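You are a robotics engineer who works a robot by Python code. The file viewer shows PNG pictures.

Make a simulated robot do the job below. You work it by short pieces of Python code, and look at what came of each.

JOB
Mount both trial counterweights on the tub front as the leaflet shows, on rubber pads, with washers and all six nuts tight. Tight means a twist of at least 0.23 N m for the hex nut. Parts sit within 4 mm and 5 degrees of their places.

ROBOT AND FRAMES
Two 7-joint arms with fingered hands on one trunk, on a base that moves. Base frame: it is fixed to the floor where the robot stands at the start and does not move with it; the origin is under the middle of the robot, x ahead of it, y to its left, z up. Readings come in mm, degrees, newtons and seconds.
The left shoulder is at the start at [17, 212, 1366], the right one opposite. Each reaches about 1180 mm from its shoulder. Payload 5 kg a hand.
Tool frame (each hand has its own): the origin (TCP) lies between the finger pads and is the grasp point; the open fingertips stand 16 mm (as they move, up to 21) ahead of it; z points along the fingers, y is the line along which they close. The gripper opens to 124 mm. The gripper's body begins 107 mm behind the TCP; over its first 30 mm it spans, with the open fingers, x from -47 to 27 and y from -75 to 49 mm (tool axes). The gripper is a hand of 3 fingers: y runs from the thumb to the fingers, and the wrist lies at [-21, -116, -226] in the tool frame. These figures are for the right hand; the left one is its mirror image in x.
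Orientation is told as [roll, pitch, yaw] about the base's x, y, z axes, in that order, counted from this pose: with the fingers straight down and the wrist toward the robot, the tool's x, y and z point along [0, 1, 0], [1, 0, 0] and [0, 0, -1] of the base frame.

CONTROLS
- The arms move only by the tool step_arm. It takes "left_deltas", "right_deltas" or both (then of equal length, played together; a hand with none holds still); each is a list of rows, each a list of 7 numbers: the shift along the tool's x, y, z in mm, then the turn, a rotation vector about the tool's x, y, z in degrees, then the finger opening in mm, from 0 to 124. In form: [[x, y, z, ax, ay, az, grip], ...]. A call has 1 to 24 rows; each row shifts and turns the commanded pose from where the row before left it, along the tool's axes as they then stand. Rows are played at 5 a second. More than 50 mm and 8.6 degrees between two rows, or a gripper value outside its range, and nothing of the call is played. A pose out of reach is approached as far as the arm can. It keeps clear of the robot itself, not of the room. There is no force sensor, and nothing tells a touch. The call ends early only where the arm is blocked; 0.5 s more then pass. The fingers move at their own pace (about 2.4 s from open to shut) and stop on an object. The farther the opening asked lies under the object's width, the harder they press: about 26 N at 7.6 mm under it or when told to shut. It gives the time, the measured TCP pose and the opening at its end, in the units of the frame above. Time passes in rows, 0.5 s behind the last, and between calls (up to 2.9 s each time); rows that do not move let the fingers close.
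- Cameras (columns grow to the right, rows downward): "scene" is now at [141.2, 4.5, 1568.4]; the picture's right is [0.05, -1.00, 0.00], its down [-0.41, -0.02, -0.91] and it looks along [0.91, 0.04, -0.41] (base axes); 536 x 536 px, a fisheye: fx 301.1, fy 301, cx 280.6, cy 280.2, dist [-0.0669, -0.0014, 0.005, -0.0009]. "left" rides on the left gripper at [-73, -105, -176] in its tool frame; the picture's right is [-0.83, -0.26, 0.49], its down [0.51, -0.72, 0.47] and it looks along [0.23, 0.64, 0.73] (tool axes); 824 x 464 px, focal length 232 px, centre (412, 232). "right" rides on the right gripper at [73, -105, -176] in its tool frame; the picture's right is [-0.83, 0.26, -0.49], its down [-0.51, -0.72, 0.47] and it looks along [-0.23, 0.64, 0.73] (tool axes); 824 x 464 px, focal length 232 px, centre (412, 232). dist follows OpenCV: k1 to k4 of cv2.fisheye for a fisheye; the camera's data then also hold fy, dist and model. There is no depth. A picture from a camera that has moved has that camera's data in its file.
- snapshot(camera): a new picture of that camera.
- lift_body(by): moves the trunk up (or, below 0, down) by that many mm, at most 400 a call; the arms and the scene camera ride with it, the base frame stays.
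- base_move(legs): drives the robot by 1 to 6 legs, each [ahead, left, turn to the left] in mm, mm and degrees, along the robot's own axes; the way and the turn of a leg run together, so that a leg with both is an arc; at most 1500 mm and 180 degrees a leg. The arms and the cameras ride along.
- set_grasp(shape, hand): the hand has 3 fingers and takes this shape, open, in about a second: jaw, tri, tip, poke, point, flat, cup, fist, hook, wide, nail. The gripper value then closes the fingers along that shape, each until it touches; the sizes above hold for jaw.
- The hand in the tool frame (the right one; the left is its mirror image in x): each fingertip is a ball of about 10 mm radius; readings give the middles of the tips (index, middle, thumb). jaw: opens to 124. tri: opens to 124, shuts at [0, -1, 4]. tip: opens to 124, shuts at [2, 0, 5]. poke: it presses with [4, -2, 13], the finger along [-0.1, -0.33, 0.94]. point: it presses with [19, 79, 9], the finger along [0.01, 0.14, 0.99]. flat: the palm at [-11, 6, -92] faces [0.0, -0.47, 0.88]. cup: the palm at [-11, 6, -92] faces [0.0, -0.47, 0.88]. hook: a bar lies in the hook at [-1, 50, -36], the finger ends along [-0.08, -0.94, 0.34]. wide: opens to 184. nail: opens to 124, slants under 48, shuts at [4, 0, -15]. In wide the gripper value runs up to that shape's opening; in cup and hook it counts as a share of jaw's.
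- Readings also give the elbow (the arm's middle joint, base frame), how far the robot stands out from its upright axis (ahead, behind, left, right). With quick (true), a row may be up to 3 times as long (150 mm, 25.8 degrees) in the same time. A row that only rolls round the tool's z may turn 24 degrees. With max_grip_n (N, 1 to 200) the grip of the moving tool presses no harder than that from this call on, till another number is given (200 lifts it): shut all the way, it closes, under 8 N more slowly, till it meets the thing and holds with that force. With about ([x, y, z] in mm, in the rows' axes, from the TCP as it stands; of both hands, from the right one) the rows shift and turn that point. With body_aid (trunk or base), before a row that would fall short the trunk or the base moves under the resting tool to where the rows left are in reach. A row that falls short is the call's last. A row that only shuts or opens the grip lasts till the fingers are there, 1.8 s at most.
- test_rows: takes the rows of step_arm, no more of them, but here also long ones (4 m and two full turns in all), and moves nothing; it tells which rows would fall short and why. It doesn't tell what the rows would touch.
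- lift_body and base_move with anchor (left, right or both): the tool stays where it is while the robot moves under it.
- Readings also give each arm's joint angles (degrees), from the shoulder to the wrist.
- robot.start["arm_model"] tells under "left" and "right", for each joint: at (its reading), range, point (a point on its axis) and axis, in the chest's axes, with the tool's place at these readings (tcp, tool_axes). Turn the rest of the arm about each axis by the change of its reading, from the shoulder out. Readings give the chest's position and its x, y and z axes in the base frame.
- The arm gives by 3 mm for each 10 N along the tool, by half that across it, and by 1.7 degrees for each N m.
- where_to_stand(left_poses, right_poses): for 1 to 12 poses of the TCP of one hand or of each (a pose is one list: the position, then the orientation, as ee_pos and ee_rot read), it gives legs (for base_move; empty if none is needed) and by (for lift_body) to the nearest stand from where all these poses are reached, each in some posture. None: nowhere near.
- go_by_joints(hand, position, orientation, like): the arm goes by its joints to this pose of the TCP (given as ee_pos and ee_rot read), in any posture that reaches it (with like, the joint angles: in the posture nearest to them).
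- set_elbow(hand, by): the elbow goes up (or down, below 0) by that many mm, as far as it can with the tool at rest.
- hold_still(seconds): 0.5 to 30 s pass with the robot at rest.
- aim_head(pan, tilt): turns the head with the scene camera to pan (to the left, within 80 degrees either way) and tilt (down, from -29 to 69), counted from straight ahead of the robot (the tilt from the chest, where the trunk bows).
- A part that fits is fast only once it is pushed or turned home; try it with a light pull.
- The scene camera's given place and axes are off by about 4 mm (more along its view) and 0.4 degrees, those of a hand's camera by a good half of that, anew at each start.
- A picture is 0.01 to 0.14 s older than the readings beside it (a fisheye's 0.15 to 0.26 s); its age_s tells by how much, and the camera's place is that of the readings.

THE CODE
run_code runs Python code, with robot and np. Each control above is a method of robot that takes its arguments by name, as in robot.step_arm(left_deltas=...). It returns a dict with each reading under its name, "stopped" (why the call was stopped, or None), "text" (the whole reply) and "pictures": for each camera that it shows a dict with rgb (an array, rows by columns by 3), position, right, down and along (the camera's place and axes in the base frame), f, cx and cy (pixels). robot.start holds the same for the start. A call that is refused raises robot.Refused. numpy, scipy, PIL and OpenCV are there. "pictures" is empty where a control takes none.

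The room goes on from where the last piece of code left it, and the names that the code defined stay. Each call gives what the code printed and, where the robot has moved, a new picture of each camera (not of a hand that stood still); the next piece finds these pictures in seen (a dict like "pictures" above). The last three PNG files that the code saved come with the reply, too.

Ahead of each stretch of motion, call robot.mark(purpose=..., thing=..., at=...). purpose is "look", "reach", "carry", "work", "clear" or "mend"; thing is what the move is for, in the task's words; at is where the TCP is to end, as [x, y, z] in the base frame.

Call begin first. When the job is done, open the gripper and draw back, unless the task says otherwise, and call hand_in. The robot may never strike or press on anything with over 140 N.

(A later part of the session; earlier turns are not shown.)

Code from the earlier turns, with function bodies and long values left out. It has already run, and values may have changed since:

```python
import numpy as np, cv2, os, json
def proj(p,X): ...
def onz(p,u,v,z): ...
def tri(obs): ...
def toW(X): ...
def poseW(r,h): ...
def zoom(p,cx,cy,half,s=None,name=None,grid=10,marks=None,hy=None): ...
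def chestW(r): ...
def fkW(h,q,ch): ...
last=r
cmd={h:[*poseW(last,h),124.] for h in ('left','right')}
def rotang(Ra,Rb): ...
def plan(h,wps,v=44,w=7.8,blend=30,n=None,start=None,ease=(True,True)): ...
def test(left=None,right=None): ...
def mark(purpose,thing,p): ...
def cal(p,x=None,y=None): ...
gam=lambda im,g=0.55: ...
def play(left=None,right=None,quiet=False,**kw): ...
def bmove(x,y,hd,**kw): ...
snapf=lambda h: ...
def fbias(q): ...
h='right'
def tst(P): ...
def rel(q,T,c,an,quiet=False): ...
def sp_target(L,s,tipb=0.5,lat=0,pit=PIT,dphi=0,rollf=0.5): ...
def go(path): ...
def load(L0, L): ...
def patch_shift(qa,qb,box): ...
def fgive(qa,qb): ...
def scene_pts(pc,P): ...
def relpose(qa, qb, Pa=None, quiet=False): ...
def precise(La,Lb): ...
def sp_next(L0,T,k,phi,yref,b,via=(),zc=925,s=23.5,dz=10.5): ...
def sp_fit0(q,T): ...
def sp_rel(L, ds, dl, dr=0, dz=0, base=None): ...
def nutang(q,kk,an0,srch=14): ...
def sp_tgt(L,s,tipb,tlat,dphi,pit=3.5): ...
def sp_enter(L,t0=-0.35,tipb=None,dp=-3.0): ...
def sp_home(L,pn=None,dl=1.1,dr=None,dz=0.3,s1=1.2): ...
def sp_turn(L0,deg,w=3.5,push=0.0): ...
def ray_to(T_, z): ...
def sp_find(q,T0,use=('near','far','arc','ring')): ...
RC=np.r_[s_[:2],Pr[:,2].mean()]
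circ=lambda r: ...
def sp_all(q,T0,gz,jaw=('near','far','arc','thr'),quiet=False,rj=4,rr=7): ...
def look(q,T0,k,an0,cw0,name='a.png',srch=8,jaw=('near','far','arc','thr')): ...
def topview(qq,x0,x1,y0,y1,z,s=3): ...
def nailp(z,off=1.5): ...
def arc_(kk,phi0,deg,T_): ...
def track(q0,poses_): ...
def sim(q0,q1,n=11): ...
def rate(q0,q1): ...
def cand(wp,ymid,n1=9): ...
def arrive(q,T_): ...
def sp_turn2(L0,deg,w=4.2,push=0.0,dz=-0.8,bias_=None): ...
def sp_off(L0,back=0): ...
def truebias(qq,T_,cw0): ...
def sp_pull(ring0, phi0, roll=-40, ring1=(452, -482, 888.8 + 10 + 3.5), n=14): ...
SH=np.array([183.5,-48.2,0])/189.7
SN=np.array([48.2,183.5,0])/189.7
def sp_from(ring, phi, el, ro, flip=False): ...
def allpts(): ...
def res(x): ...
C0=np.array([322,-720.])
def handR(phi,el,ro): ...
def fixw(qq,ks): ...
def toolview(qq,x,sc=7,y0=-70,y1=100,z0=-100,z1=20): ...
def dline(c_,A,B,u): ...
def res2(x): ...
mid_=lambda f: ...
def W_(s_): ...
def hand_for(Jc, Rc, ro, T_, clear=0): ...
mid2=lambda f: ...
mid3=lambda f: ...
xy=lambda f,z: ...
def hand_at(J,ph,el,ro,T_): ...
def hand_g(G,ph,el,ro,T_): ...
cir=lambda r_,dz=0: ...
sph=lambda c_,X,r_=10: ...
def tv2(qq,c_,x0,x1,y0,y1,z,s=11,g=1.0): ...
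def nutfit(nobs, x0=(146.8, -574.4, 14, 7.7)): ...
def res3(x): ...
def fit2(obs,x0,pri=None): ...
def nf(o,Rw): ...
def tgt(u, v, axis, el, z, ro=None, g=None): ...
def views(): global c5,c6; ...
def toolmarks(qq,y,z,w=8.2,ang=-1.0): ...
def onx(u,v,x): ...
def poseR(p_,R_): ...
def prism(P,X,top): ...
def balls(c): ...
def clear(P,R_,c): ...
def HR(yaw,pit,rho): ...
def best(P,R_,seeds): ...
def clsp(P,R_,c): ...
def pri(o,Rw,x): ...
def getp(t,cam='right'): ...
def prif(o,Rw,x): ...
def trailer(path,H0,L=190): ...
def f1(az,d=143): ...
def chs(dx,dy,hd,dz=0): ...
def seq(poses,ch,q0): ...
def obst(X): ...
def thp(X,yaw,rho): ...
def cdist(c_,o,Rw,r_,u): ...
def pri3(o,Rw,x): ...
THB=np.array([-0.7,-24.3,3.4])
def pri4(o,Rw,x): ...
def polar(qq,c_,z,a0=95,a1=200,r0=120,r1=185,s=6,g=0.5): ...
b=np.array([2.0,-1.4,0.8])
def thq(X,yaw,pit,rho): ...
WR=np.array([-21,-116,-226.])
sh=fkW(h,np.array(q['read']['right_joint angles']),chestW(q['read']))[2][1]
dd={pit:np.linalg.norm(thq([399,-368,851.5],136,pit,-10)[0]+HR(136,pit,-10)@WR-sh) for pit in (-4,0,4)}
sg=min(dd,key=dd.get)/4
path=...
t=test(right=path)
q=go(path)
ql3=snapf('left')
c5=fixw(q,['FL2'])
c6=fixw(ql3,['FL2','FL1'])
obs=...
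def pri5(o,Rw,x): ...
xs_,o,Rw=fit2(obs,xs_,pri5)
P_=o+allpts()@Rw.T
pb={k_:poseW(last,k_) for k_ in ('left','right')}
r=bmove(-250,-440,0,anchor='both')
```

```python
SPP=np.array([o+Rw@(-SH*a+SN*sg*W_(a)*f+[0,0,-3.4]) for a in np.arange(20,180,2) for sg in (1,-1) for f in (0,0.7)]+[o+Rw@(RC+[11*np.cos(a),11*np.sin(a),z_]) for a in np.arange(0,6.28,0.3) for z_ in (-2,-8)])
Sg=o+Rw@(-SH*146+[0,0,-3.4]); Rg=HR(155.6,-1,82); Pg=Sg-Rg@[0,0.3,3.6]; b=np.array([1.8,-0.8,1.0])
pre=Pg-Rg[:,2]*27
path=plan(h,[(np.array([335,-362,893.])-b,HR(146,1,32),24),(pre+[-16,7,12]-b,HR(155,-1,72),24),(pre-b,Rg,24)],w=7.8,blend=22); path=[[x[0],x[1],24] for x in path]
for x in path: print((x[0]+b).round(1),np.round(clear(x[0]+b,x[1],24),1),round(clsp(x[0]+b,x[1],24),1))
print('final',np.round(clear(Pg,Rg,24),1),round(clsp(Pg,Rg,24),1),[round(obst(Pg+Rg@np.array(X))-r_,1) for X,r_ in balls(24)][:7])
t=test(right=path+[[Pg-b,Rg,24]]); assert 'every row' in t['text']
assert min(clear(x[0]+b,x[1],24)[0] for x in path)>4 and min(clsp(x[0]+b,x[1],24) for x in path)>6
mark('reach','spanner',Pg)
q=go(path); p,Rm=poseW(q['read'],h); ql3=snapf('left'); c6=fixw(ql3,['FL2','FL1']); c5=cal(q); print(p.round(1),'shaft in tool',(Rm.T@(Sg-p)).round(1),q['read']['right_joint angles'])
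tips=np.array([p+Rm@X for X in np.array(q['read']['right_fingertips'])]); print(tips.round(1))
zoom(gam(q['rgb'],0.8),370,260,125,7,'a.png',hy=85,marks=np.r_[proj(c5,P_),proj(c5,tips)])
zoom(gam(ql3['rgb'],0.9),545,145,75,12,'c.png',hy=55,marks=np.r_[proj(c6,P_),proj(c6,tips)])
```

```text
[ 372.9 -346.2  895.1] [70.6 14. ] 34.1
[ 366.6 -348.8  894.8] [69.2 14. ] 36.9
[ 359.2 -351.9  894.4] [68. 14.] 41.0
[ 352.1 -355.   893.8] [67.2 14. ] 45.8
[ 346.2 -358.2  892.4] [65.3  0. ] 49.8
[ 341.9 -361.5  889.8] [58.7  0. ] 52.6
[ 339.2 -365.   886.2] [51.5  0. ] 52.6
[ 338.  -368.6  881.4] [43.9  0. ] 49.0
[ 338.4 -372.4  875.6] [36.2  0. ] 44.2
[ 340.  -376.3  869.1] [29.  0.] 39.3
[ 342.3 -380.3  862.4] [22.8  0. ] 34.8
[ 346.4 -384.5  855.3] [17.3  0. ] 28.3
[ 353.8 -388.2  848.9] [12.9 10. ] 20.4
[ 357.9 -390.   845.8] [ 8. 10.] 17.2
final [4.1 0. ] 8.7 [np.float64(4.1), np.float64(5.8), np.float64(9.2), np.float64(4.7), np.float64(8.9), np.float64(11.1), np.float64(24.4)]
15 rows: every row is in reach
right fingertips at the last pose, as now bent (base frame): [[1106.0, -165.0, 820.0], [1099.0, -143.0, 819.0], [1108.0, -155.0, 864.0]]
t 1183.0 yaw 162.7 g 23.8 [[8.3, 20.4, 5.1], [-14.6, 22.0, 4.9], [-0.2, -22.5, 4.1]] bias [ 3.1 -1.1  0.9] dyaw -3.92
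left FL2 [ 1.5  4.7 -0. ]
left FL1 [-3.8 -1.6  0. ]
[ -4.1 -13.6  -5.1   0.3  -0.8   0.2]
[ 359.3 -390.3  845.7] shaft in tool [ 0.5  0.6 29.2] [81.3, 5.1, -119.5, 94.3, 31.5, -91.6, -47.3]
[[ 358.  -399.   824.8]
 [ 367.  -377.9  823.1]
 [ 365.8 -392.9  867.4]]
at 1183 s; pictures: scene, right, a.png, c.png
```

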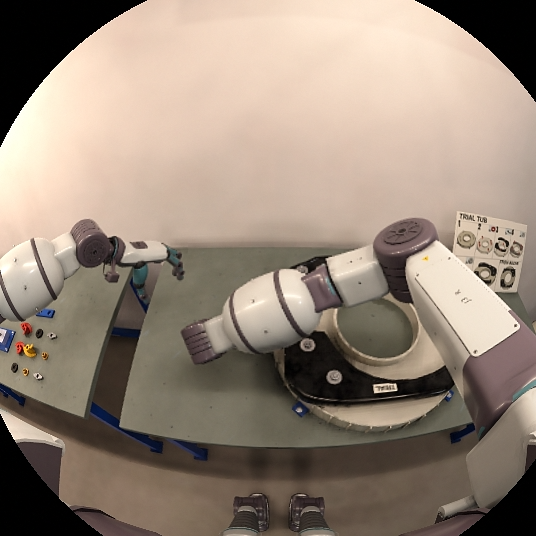

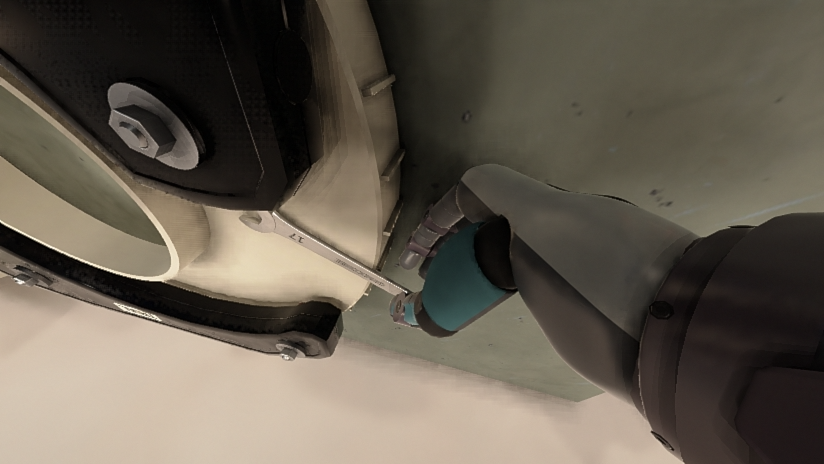

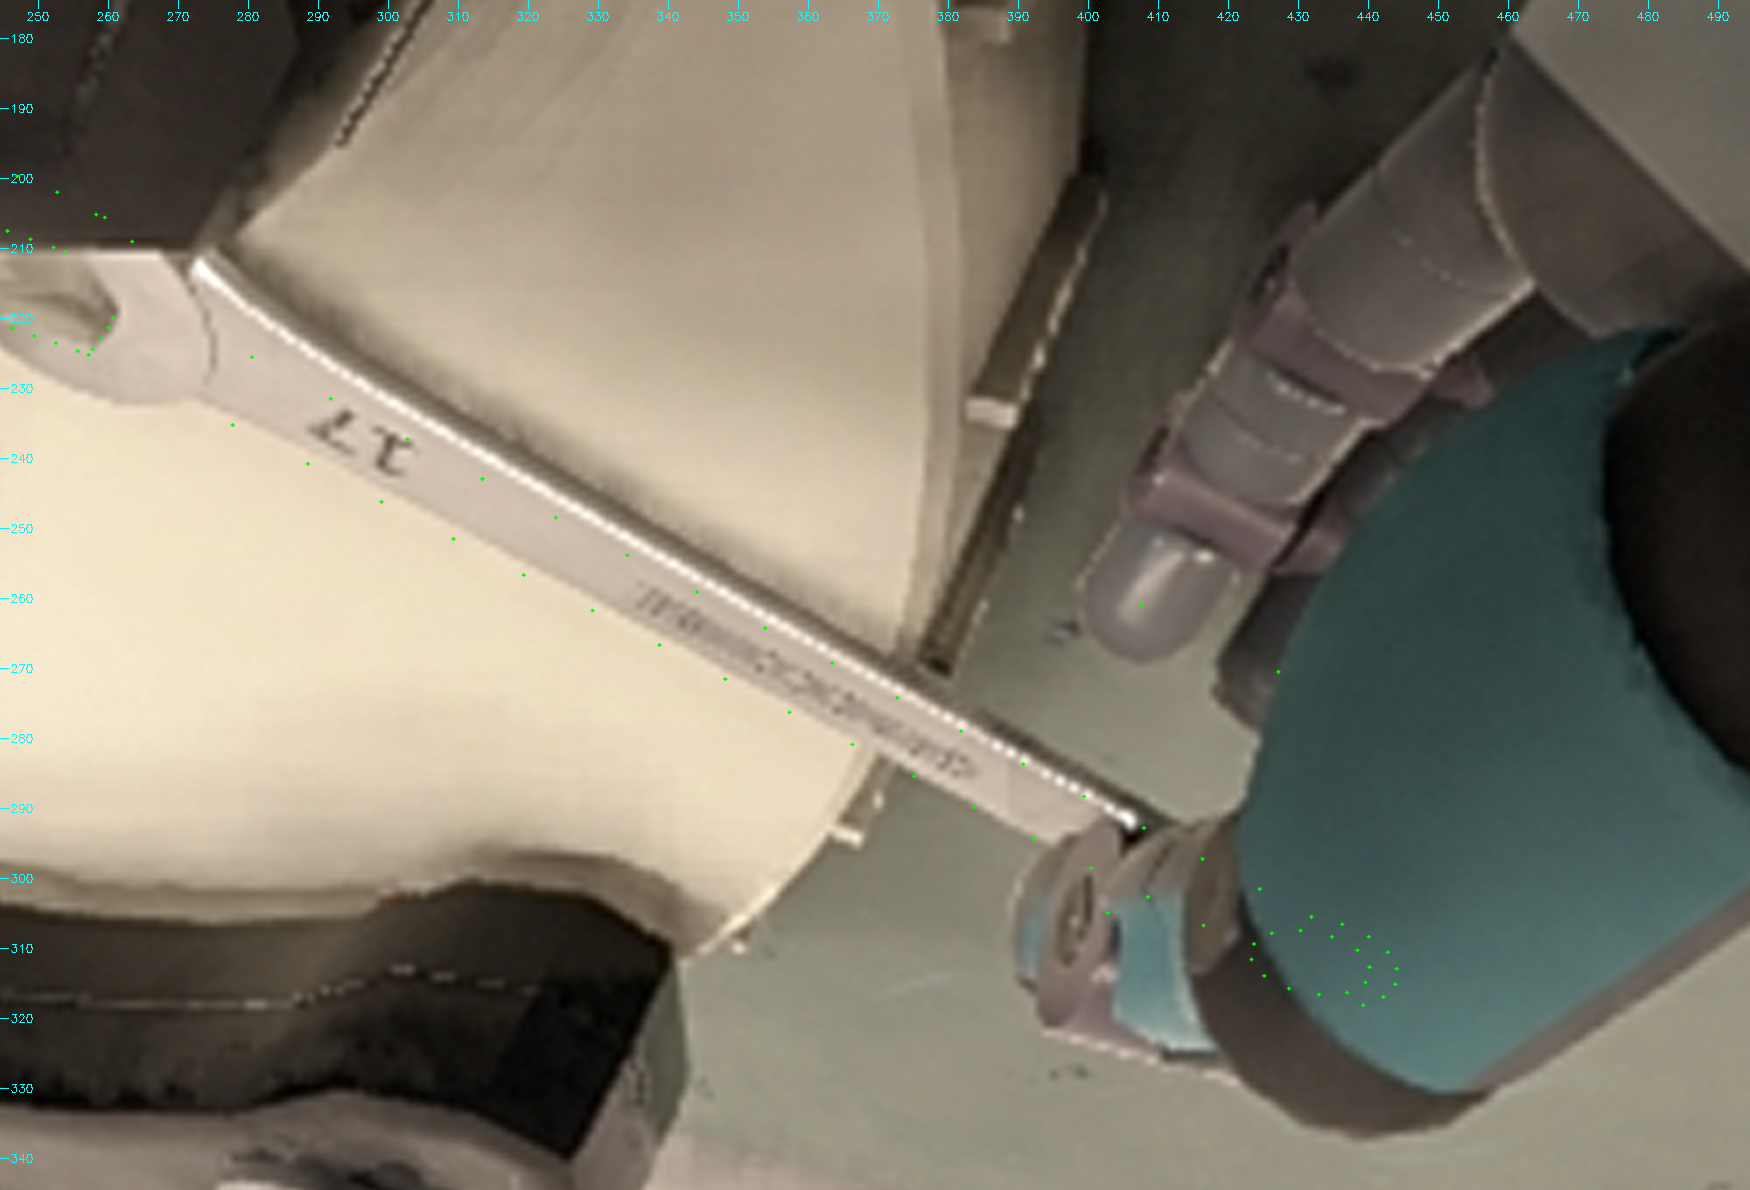

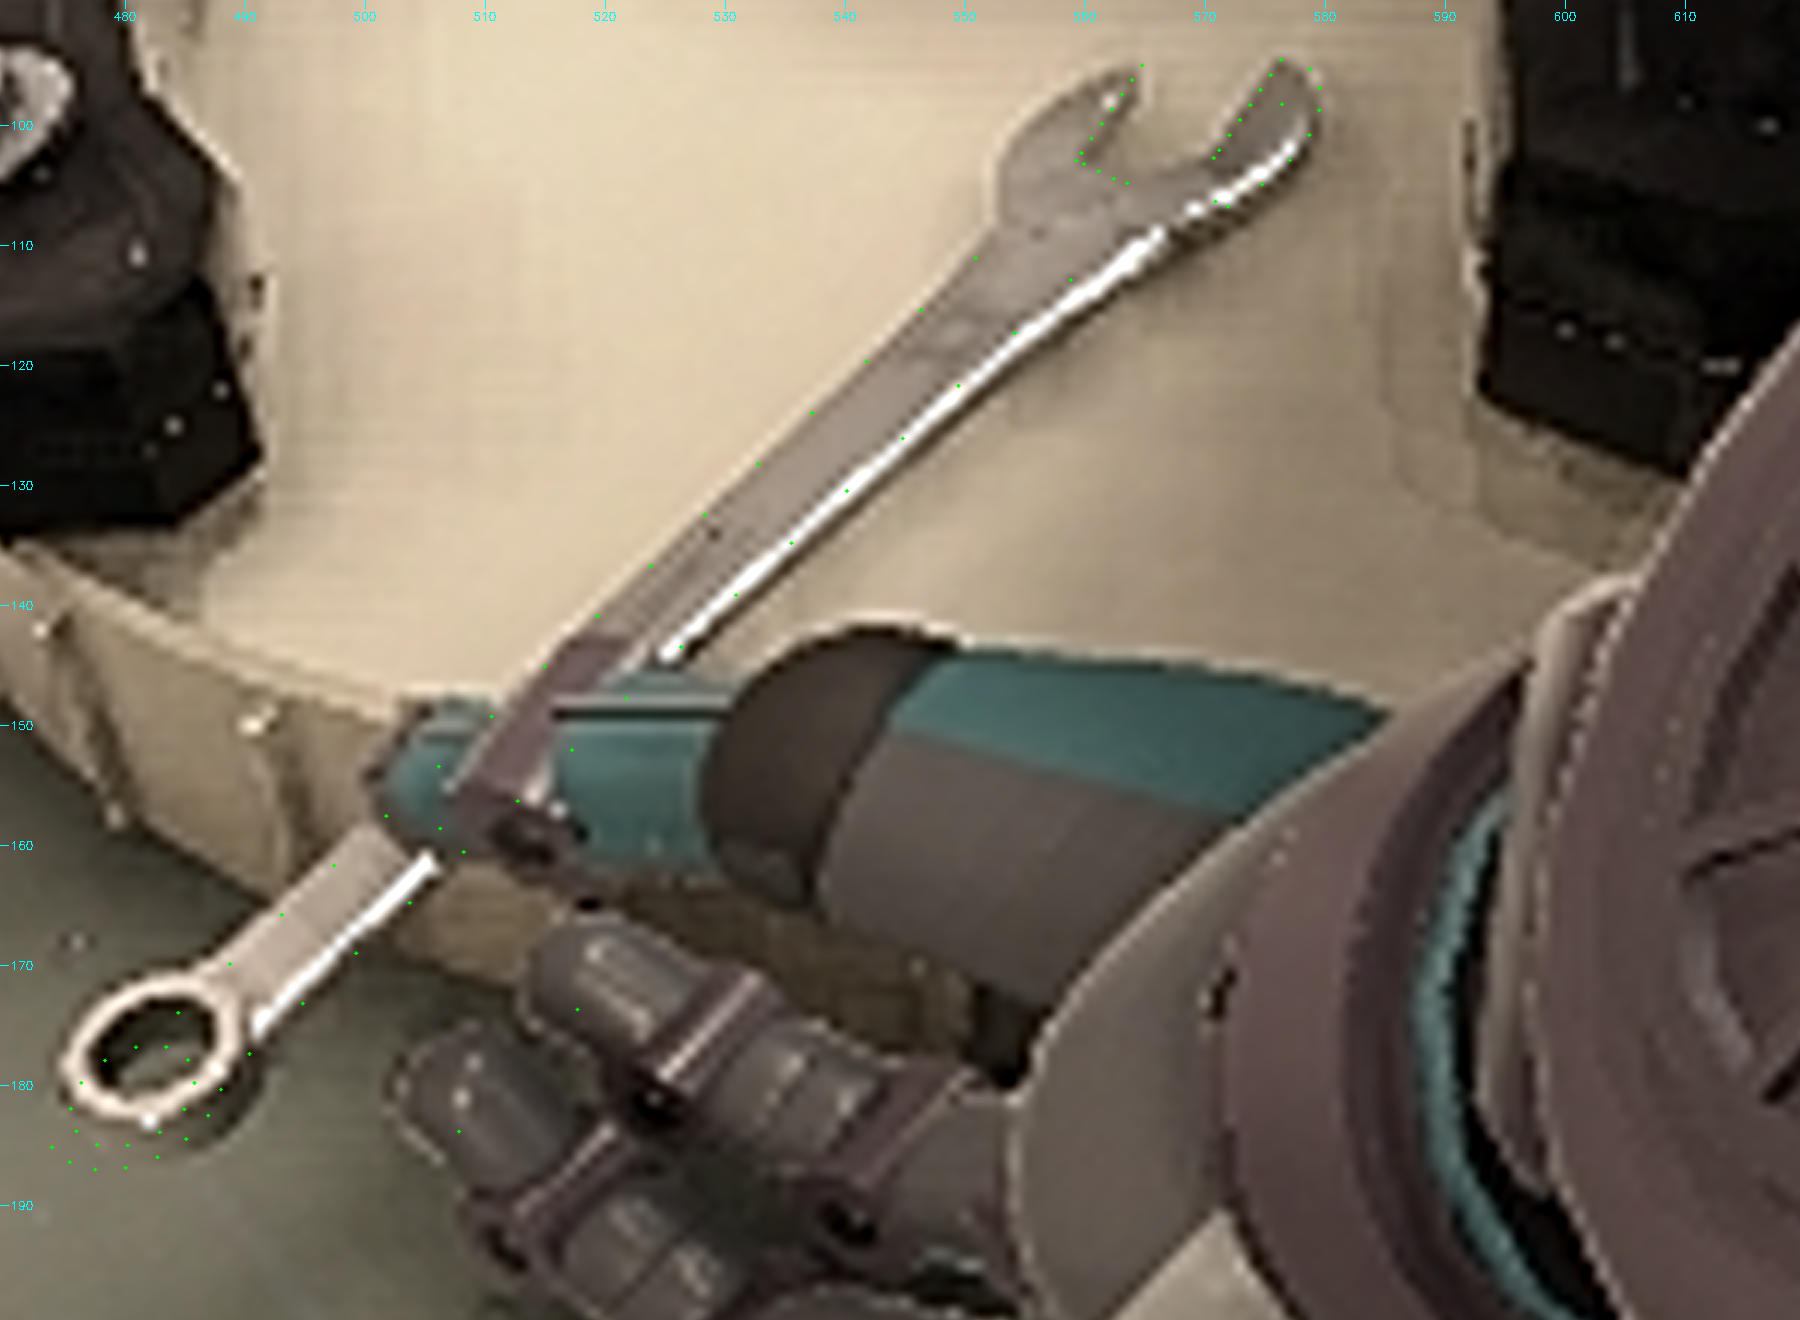

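```python
c6=fixw(ql3,['FL2','BL']); c5f=fixw(q,['FL2','BL'])
print('tips px left',proj(c6,tips).round(1))
def pri6(c5_):
    def f(o,Rw,x):
        def L(sg,z,a=50,b=170): return o+Rw@(-SH*a+SN*sg*W_(a)+[0,0,z]),o+Rw@(-SH*b+SN*sg*W_(b)+[0,0,z])
        return [dline(c5_,*L(-1,-1.5),(405,291.2)),dline(c5_,*L(-1,-1.5),(340,255.3)),dline(c5_,*L(1,-1.5),(391,294)),dline(c5_,*L(1,-1.5),(340,265.8)),dline(c6,*L(-1,-1.8),(500,166.3)),dline(c6,*L(-1,-1.8),(540,130.5)),dline(c6,*L(1,-1.8),(495,163.5)),x[5]*0.5]
    return f
obs=[(c6,[12.9,8.8,0],(564.3,95.2)),(c6,[12.9,-8.8,0],(576.2,94.5)),(c6,RC,(482.3,176.9))]
for c5_ in (c5f,c5):
    x2,o2,R2=fit2(obs+[(c5_,[-4.9,8.8,0],(257,224))],xs_,pri6(c5_))
    for a in (137,146,162): X=o2+R2@(-SH*a+[0,0,-3.4]); print(a,X.round(1),(Rm.T@(X-p)).round(1))
zoom(gam(ql3['rgb'],0.9),515,165,50,17,'c.png',hy=32,marks=np.r_[proj(c6,o2+allpts()@R2.T),proj(c6,tips)])
```

```text
left FL2 [ 1.5  4.7 -0. ]
left BL [ 0.4  4.  -0. ]
[-0.6 -0.9  0.7 -0.2  0.1 -0.1]
right FL2 [-0.6  1.1 -0. ]
right BL [-2.1  1.  -0. ]
[ 0.3 -0.3  0.4 -0.  -0.   0. ]
tips px left [[518.3 171.2]
 [508.6 181.1]
 [507.7 156. ]]
[ 402.  -363.   848.   246.    -0.1   -0.1] rms 0.42 jaw [ 324.9 -536.4  846.7] ring in tool [-42.4  -1.5  27.9]
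axis 260.7; origin u -182.7 v 0.7 z -52.1; far tip u -169.8 v -8.2 z -52.0; near tip u -186.2 v -14.6 z -52.1
137 [ 380.6 -411.2  843.2] [10.3 -1.2 28.1]
146 [ 384.2 -402.9  843.2] [ 1.3 -1.2 28. ]
162 [ 390.7 -388.3  843.1] [-14.7  -1.3  28. ]
[ 402.9 -363.7  846.6  245.8   -0.3   -0.1] rms 0.44 jaw [ 325.  -536.7  846. ] ring in tool [-42.2  -0.3  29.1]
axis 260.5; origin u -182.7 v 0.3 z -52.8; far tip u -169.8 v -8.5 z -52.8; near tip u -186.2 v -14.9 z -52.8
137 [ 381.3 -411.7  841.9] [10.6 -0.  29.1]
146 [ 385.  -403.5  841.9] [ 1.6 -0.1 29.1]
162 [ 391.5 -388.9  841.8] [-14.5  -0.1  29.1]
at 1183 s; pictures: c.png
```

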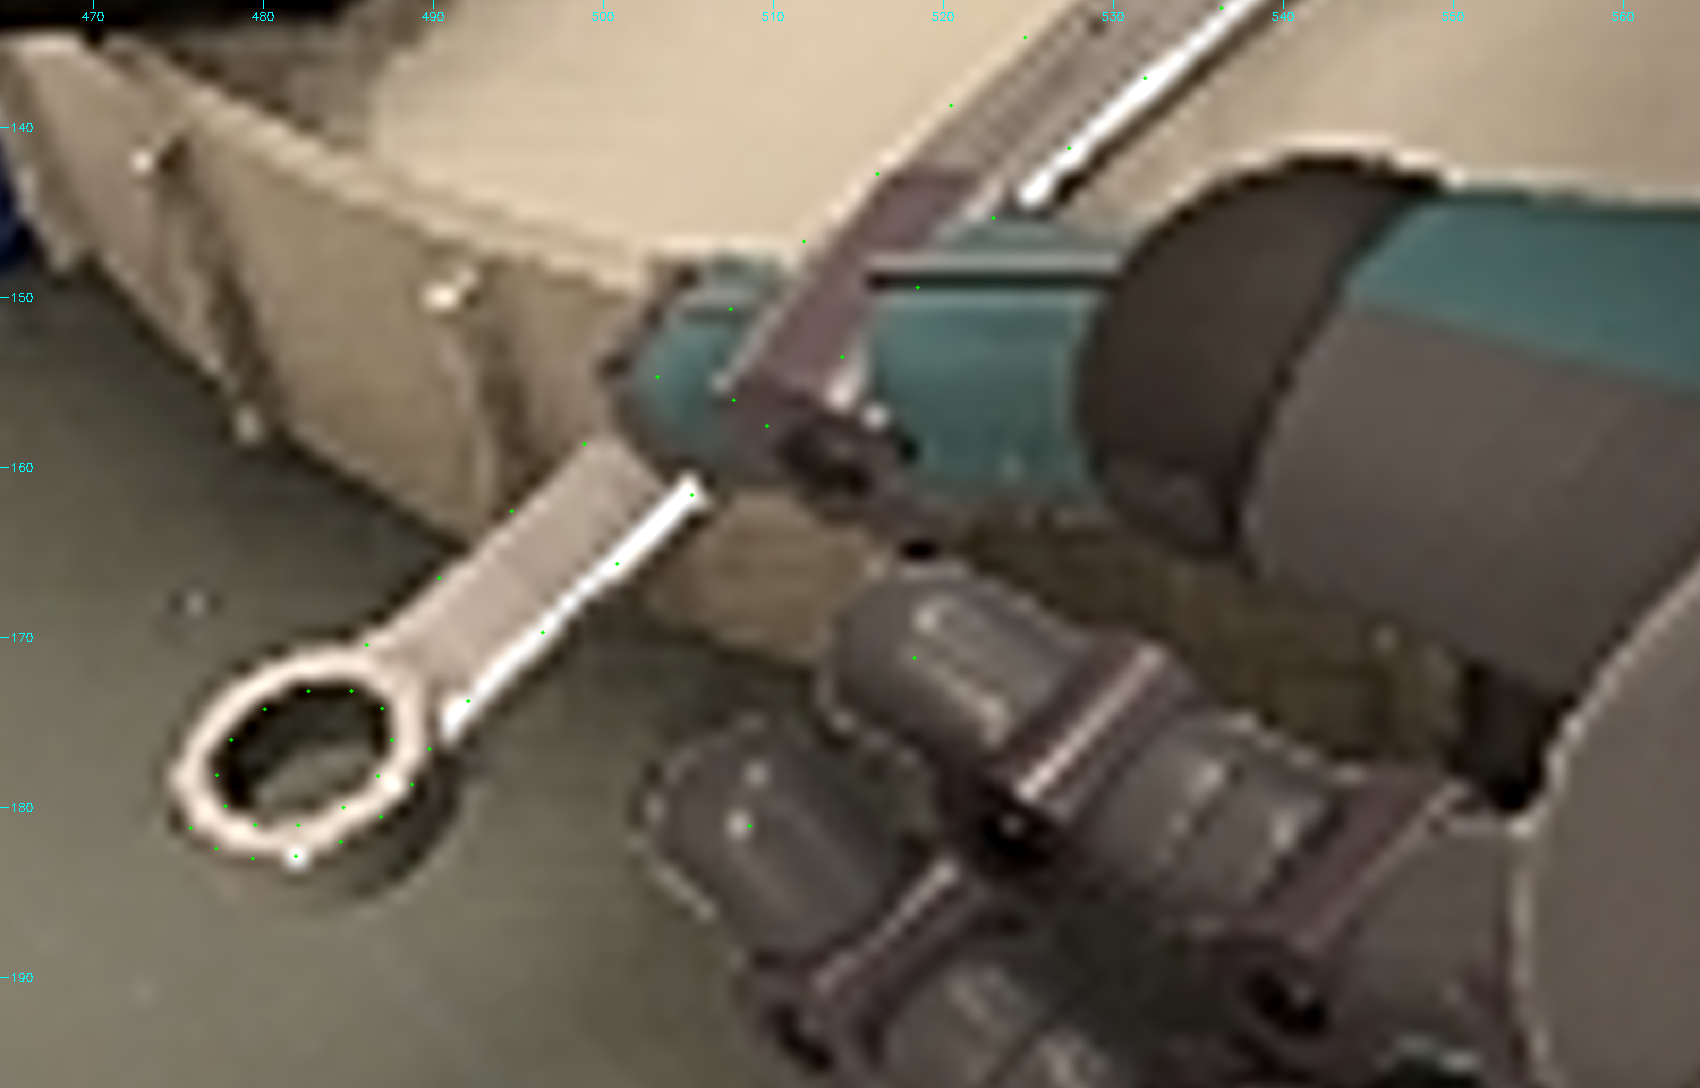

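```python
c0=[np.array(x).copy() for x in cmd[h]]; d=c0[1]@[0,-1.2,24.3]
mark('reach','spanner',c0[0]+d)
q=go([[c0[0]+d*f,c0[1],g_] for f,g_ in ((0.2,24),(0.55,24),(0.85,20),(1,17))]); p,Rm=poseW(q['read'],h)
Sg=(o2+R2@(-SH*147+[0,0,-3.4]))+[-0.4,0.3,0.6]; st=Rm.T@(Sg-p); print('shaft in tool',st.round(1))
if abs(st[2]-4.2)<1.6 and abs(st[1])<3:
    r=play(right=[[cmd[h][0],cmd[h][1],0]],max_grip_n=20,quiet=True); print(r['t'],r['right_grip_width'],r['right_fingertips']); q=snapf(h); p,Rm=poseW(q['read'],h); print(fbias(q))
ql3=snapf('left'); c6=fixw(ql3,['FL2','BL']); c5=cal(q); P_=o2+allpts()@R2.T
tips=np.array([p+Rm@X for X in np.array(q['read']['right_fingertips'])]); print(tips.round(1))
zoom(gam(q['rgb'],0.8),345,245,125,7,'a.png',hy=85,marks=np.r_[proj(c5,P_),proj(c5,tips)])
zoom(gam(ql3['rgb'],0.9),530,140,75,12,'c.png',hy=55,marks=np.r_[proj(c6,P_),proj(c6,tips)])
```

```text
t 1184.3 yaw 162.7 g 18.3 [[7.7, 16.8, 4.8], [-14.9, 19.1, 5.1], [-0.5, -15.9, 3.0]] bias [ 1.5 -0.5  0.9] dyaw -4.67
shaft in tool [0.2 0.2 5.9]
left FL2 [ 0.5 -3.2  0. ]
left BL [ 0.8  3.5 -0. ]
[ 0.7 -1.4 -1.8  0.1 -0.5 -0.5]
[[ 378.8 -407.9  826.2]
 [ 388.  -387.3  823.8]
 [ 384.6 -401.3  858.8]]
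at 1184 s; pictures: scene, right, a.png, c.png
```

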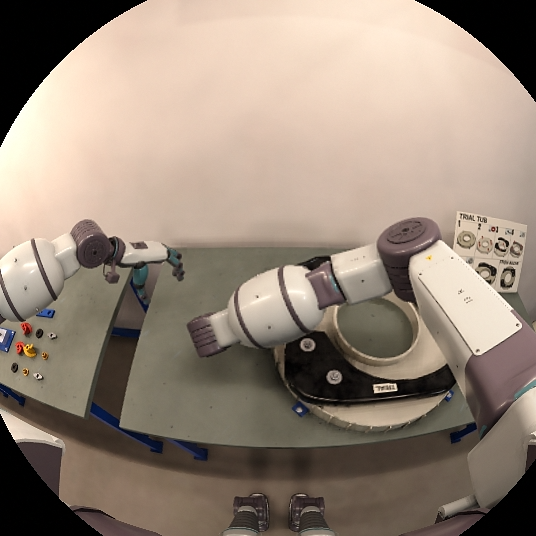

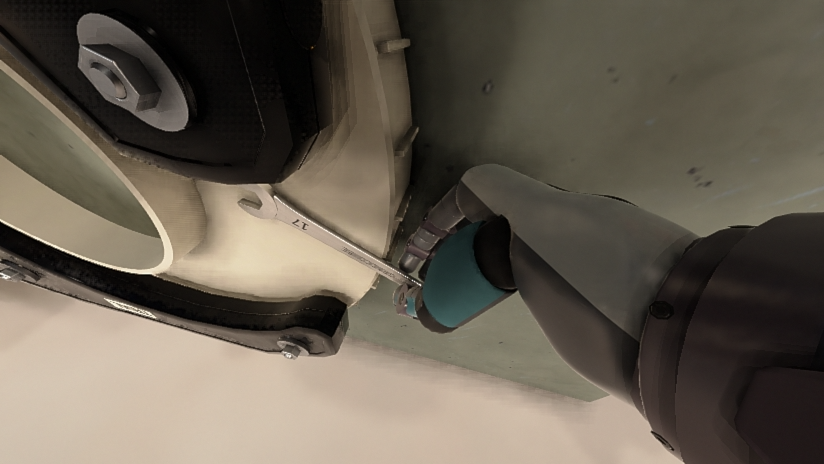

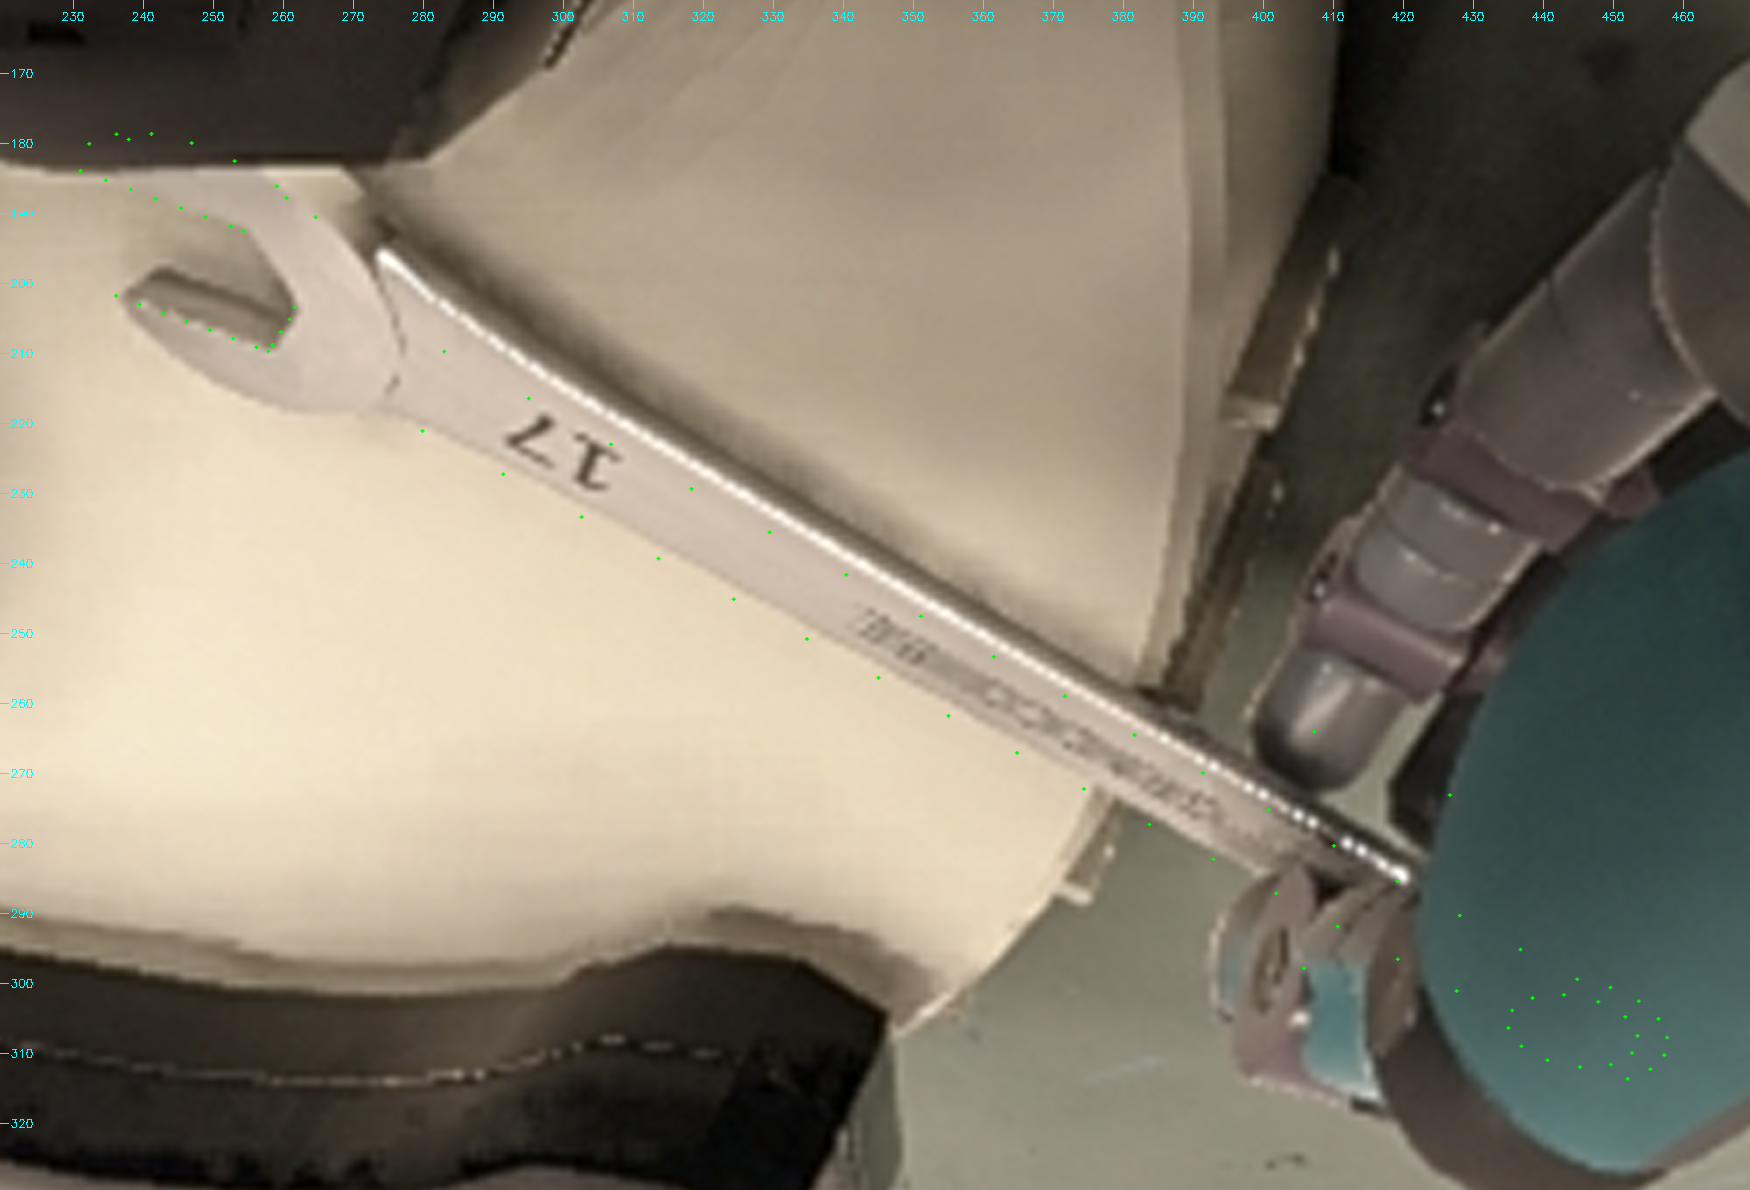

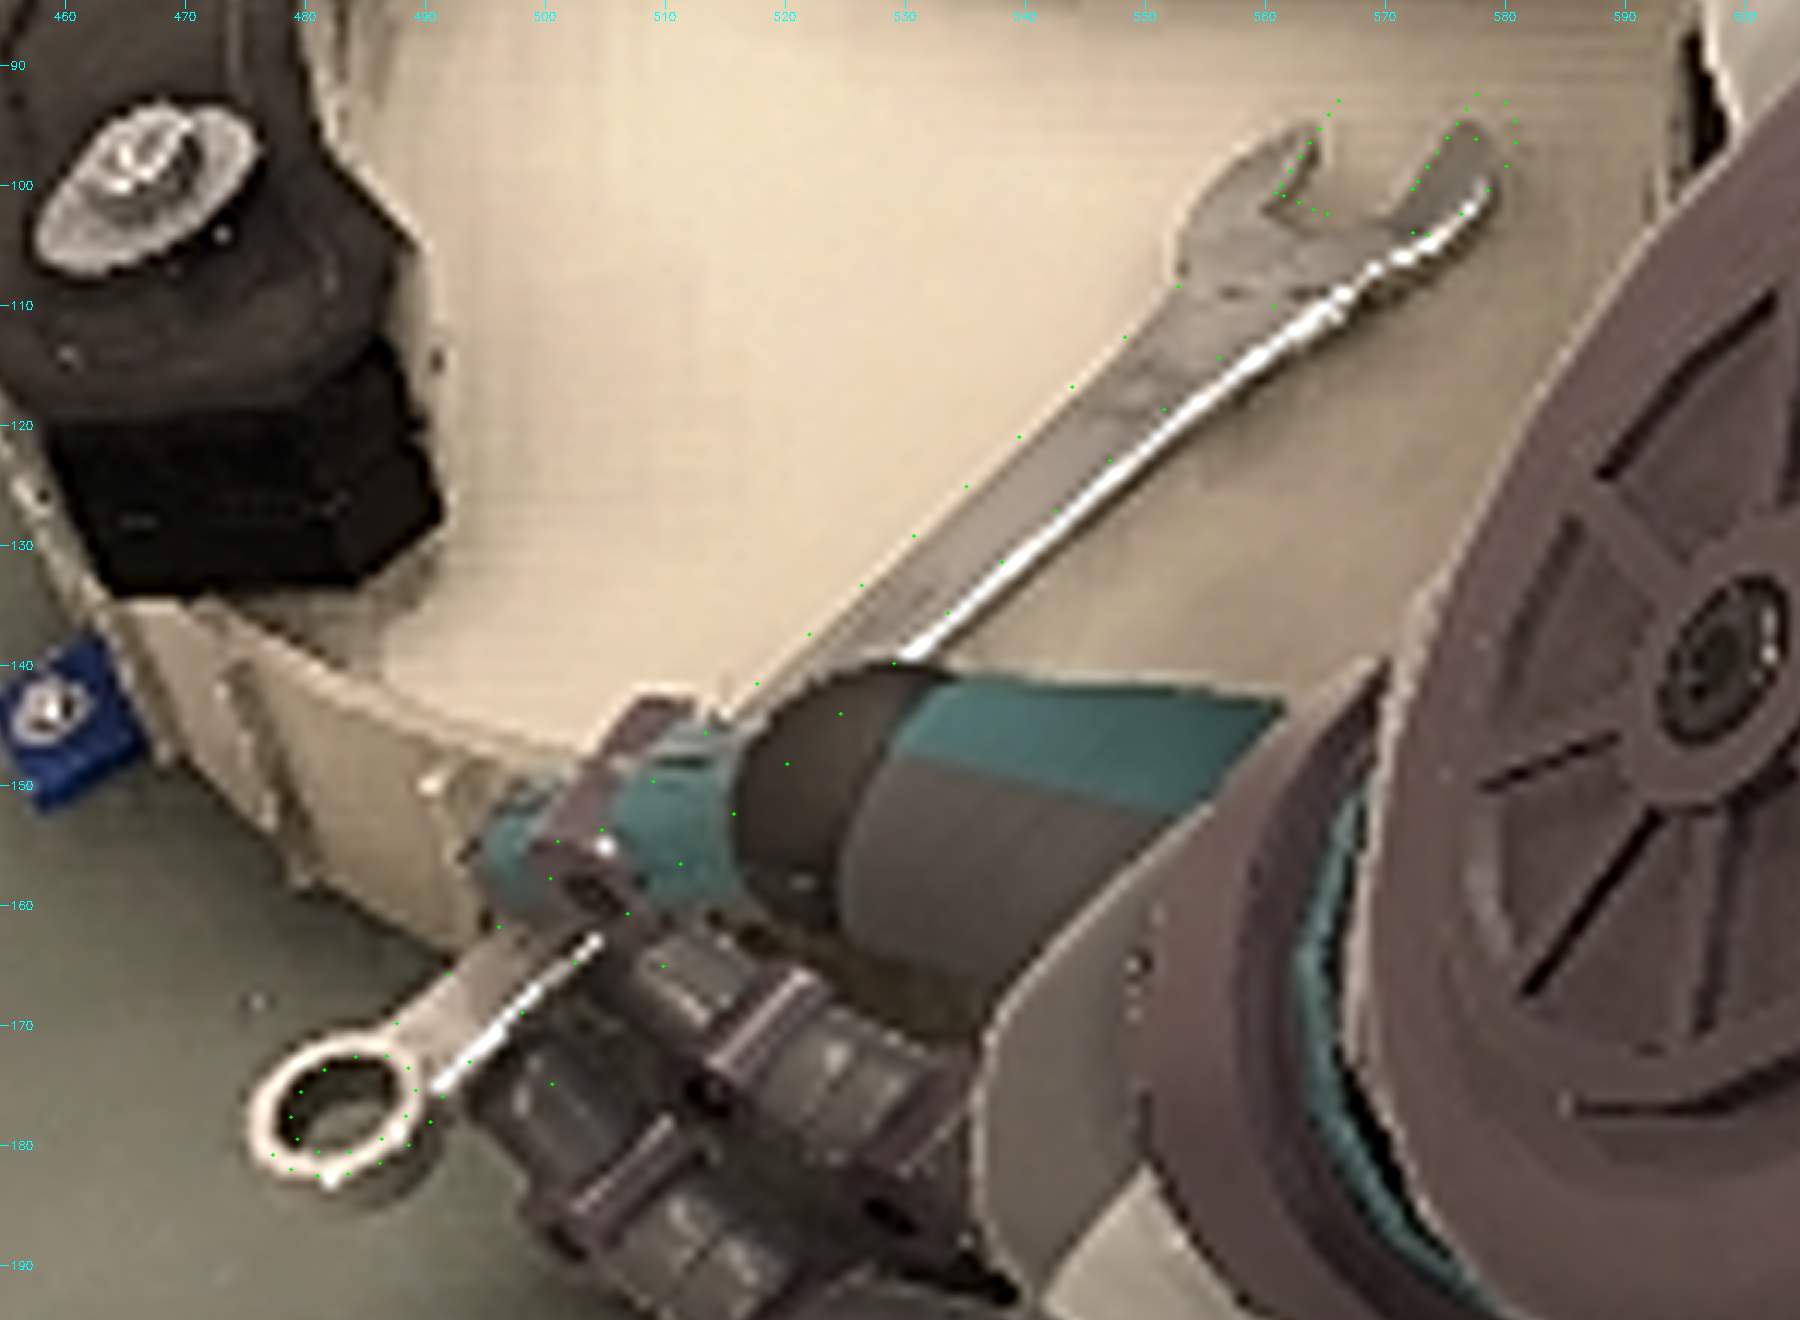

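```python
c0=[np.array(x).copy() for x in cmd[h]]; d=c0[1]@[0,0,1.5]
r=play(right=[[c0[0]+d,c0[1],17],[c0[0]+d,c0[1],0]],max_grip_n=20,quiet=True); print(r['t'],r['right_grip_width'],r['right_fingertips']); q=snapf(h); p,Rm=poseW(q['read'],h); print(fbias(q))
ql3=snapf('left'); c6=fixw(ql3,['BL']); c5=cal(q)
tips=np.array([p+Rm@X for X in np.array(q['read']['right_fingertips'])]); print(tips.round(1))
zoom(gam(q['rgb'],0.8),335,235,125,7,'a.png',hy=85,marks=np.r_[proj(c5,P_),proj(c5,tips)])
zoom(gam(ql3['rgb'],0.9),530,135,75,12,'c.png',hy=58,marks=np.r_[proj(c6,P_),proj(c6,tips)])
```

```text
1186.3 4.4 [[8.5, 7.3, 4.0], [-15.4, 8.2, 4.2], [-1.0, -13.5, 1.2]]
[ 2.2 -0.1  0.4]
left BL [ 0.6  3.6 -0. ]
[-0.6 -0.7  0.3 -0.1  0.  -0.2]
[[ 381.  -409.   835.1]
 [ 390.8 -387.2  834.1]
 [ 384.9 -400.2  856. ]]
at 1186 s; pictures: scene, right, a.png, c.png
```

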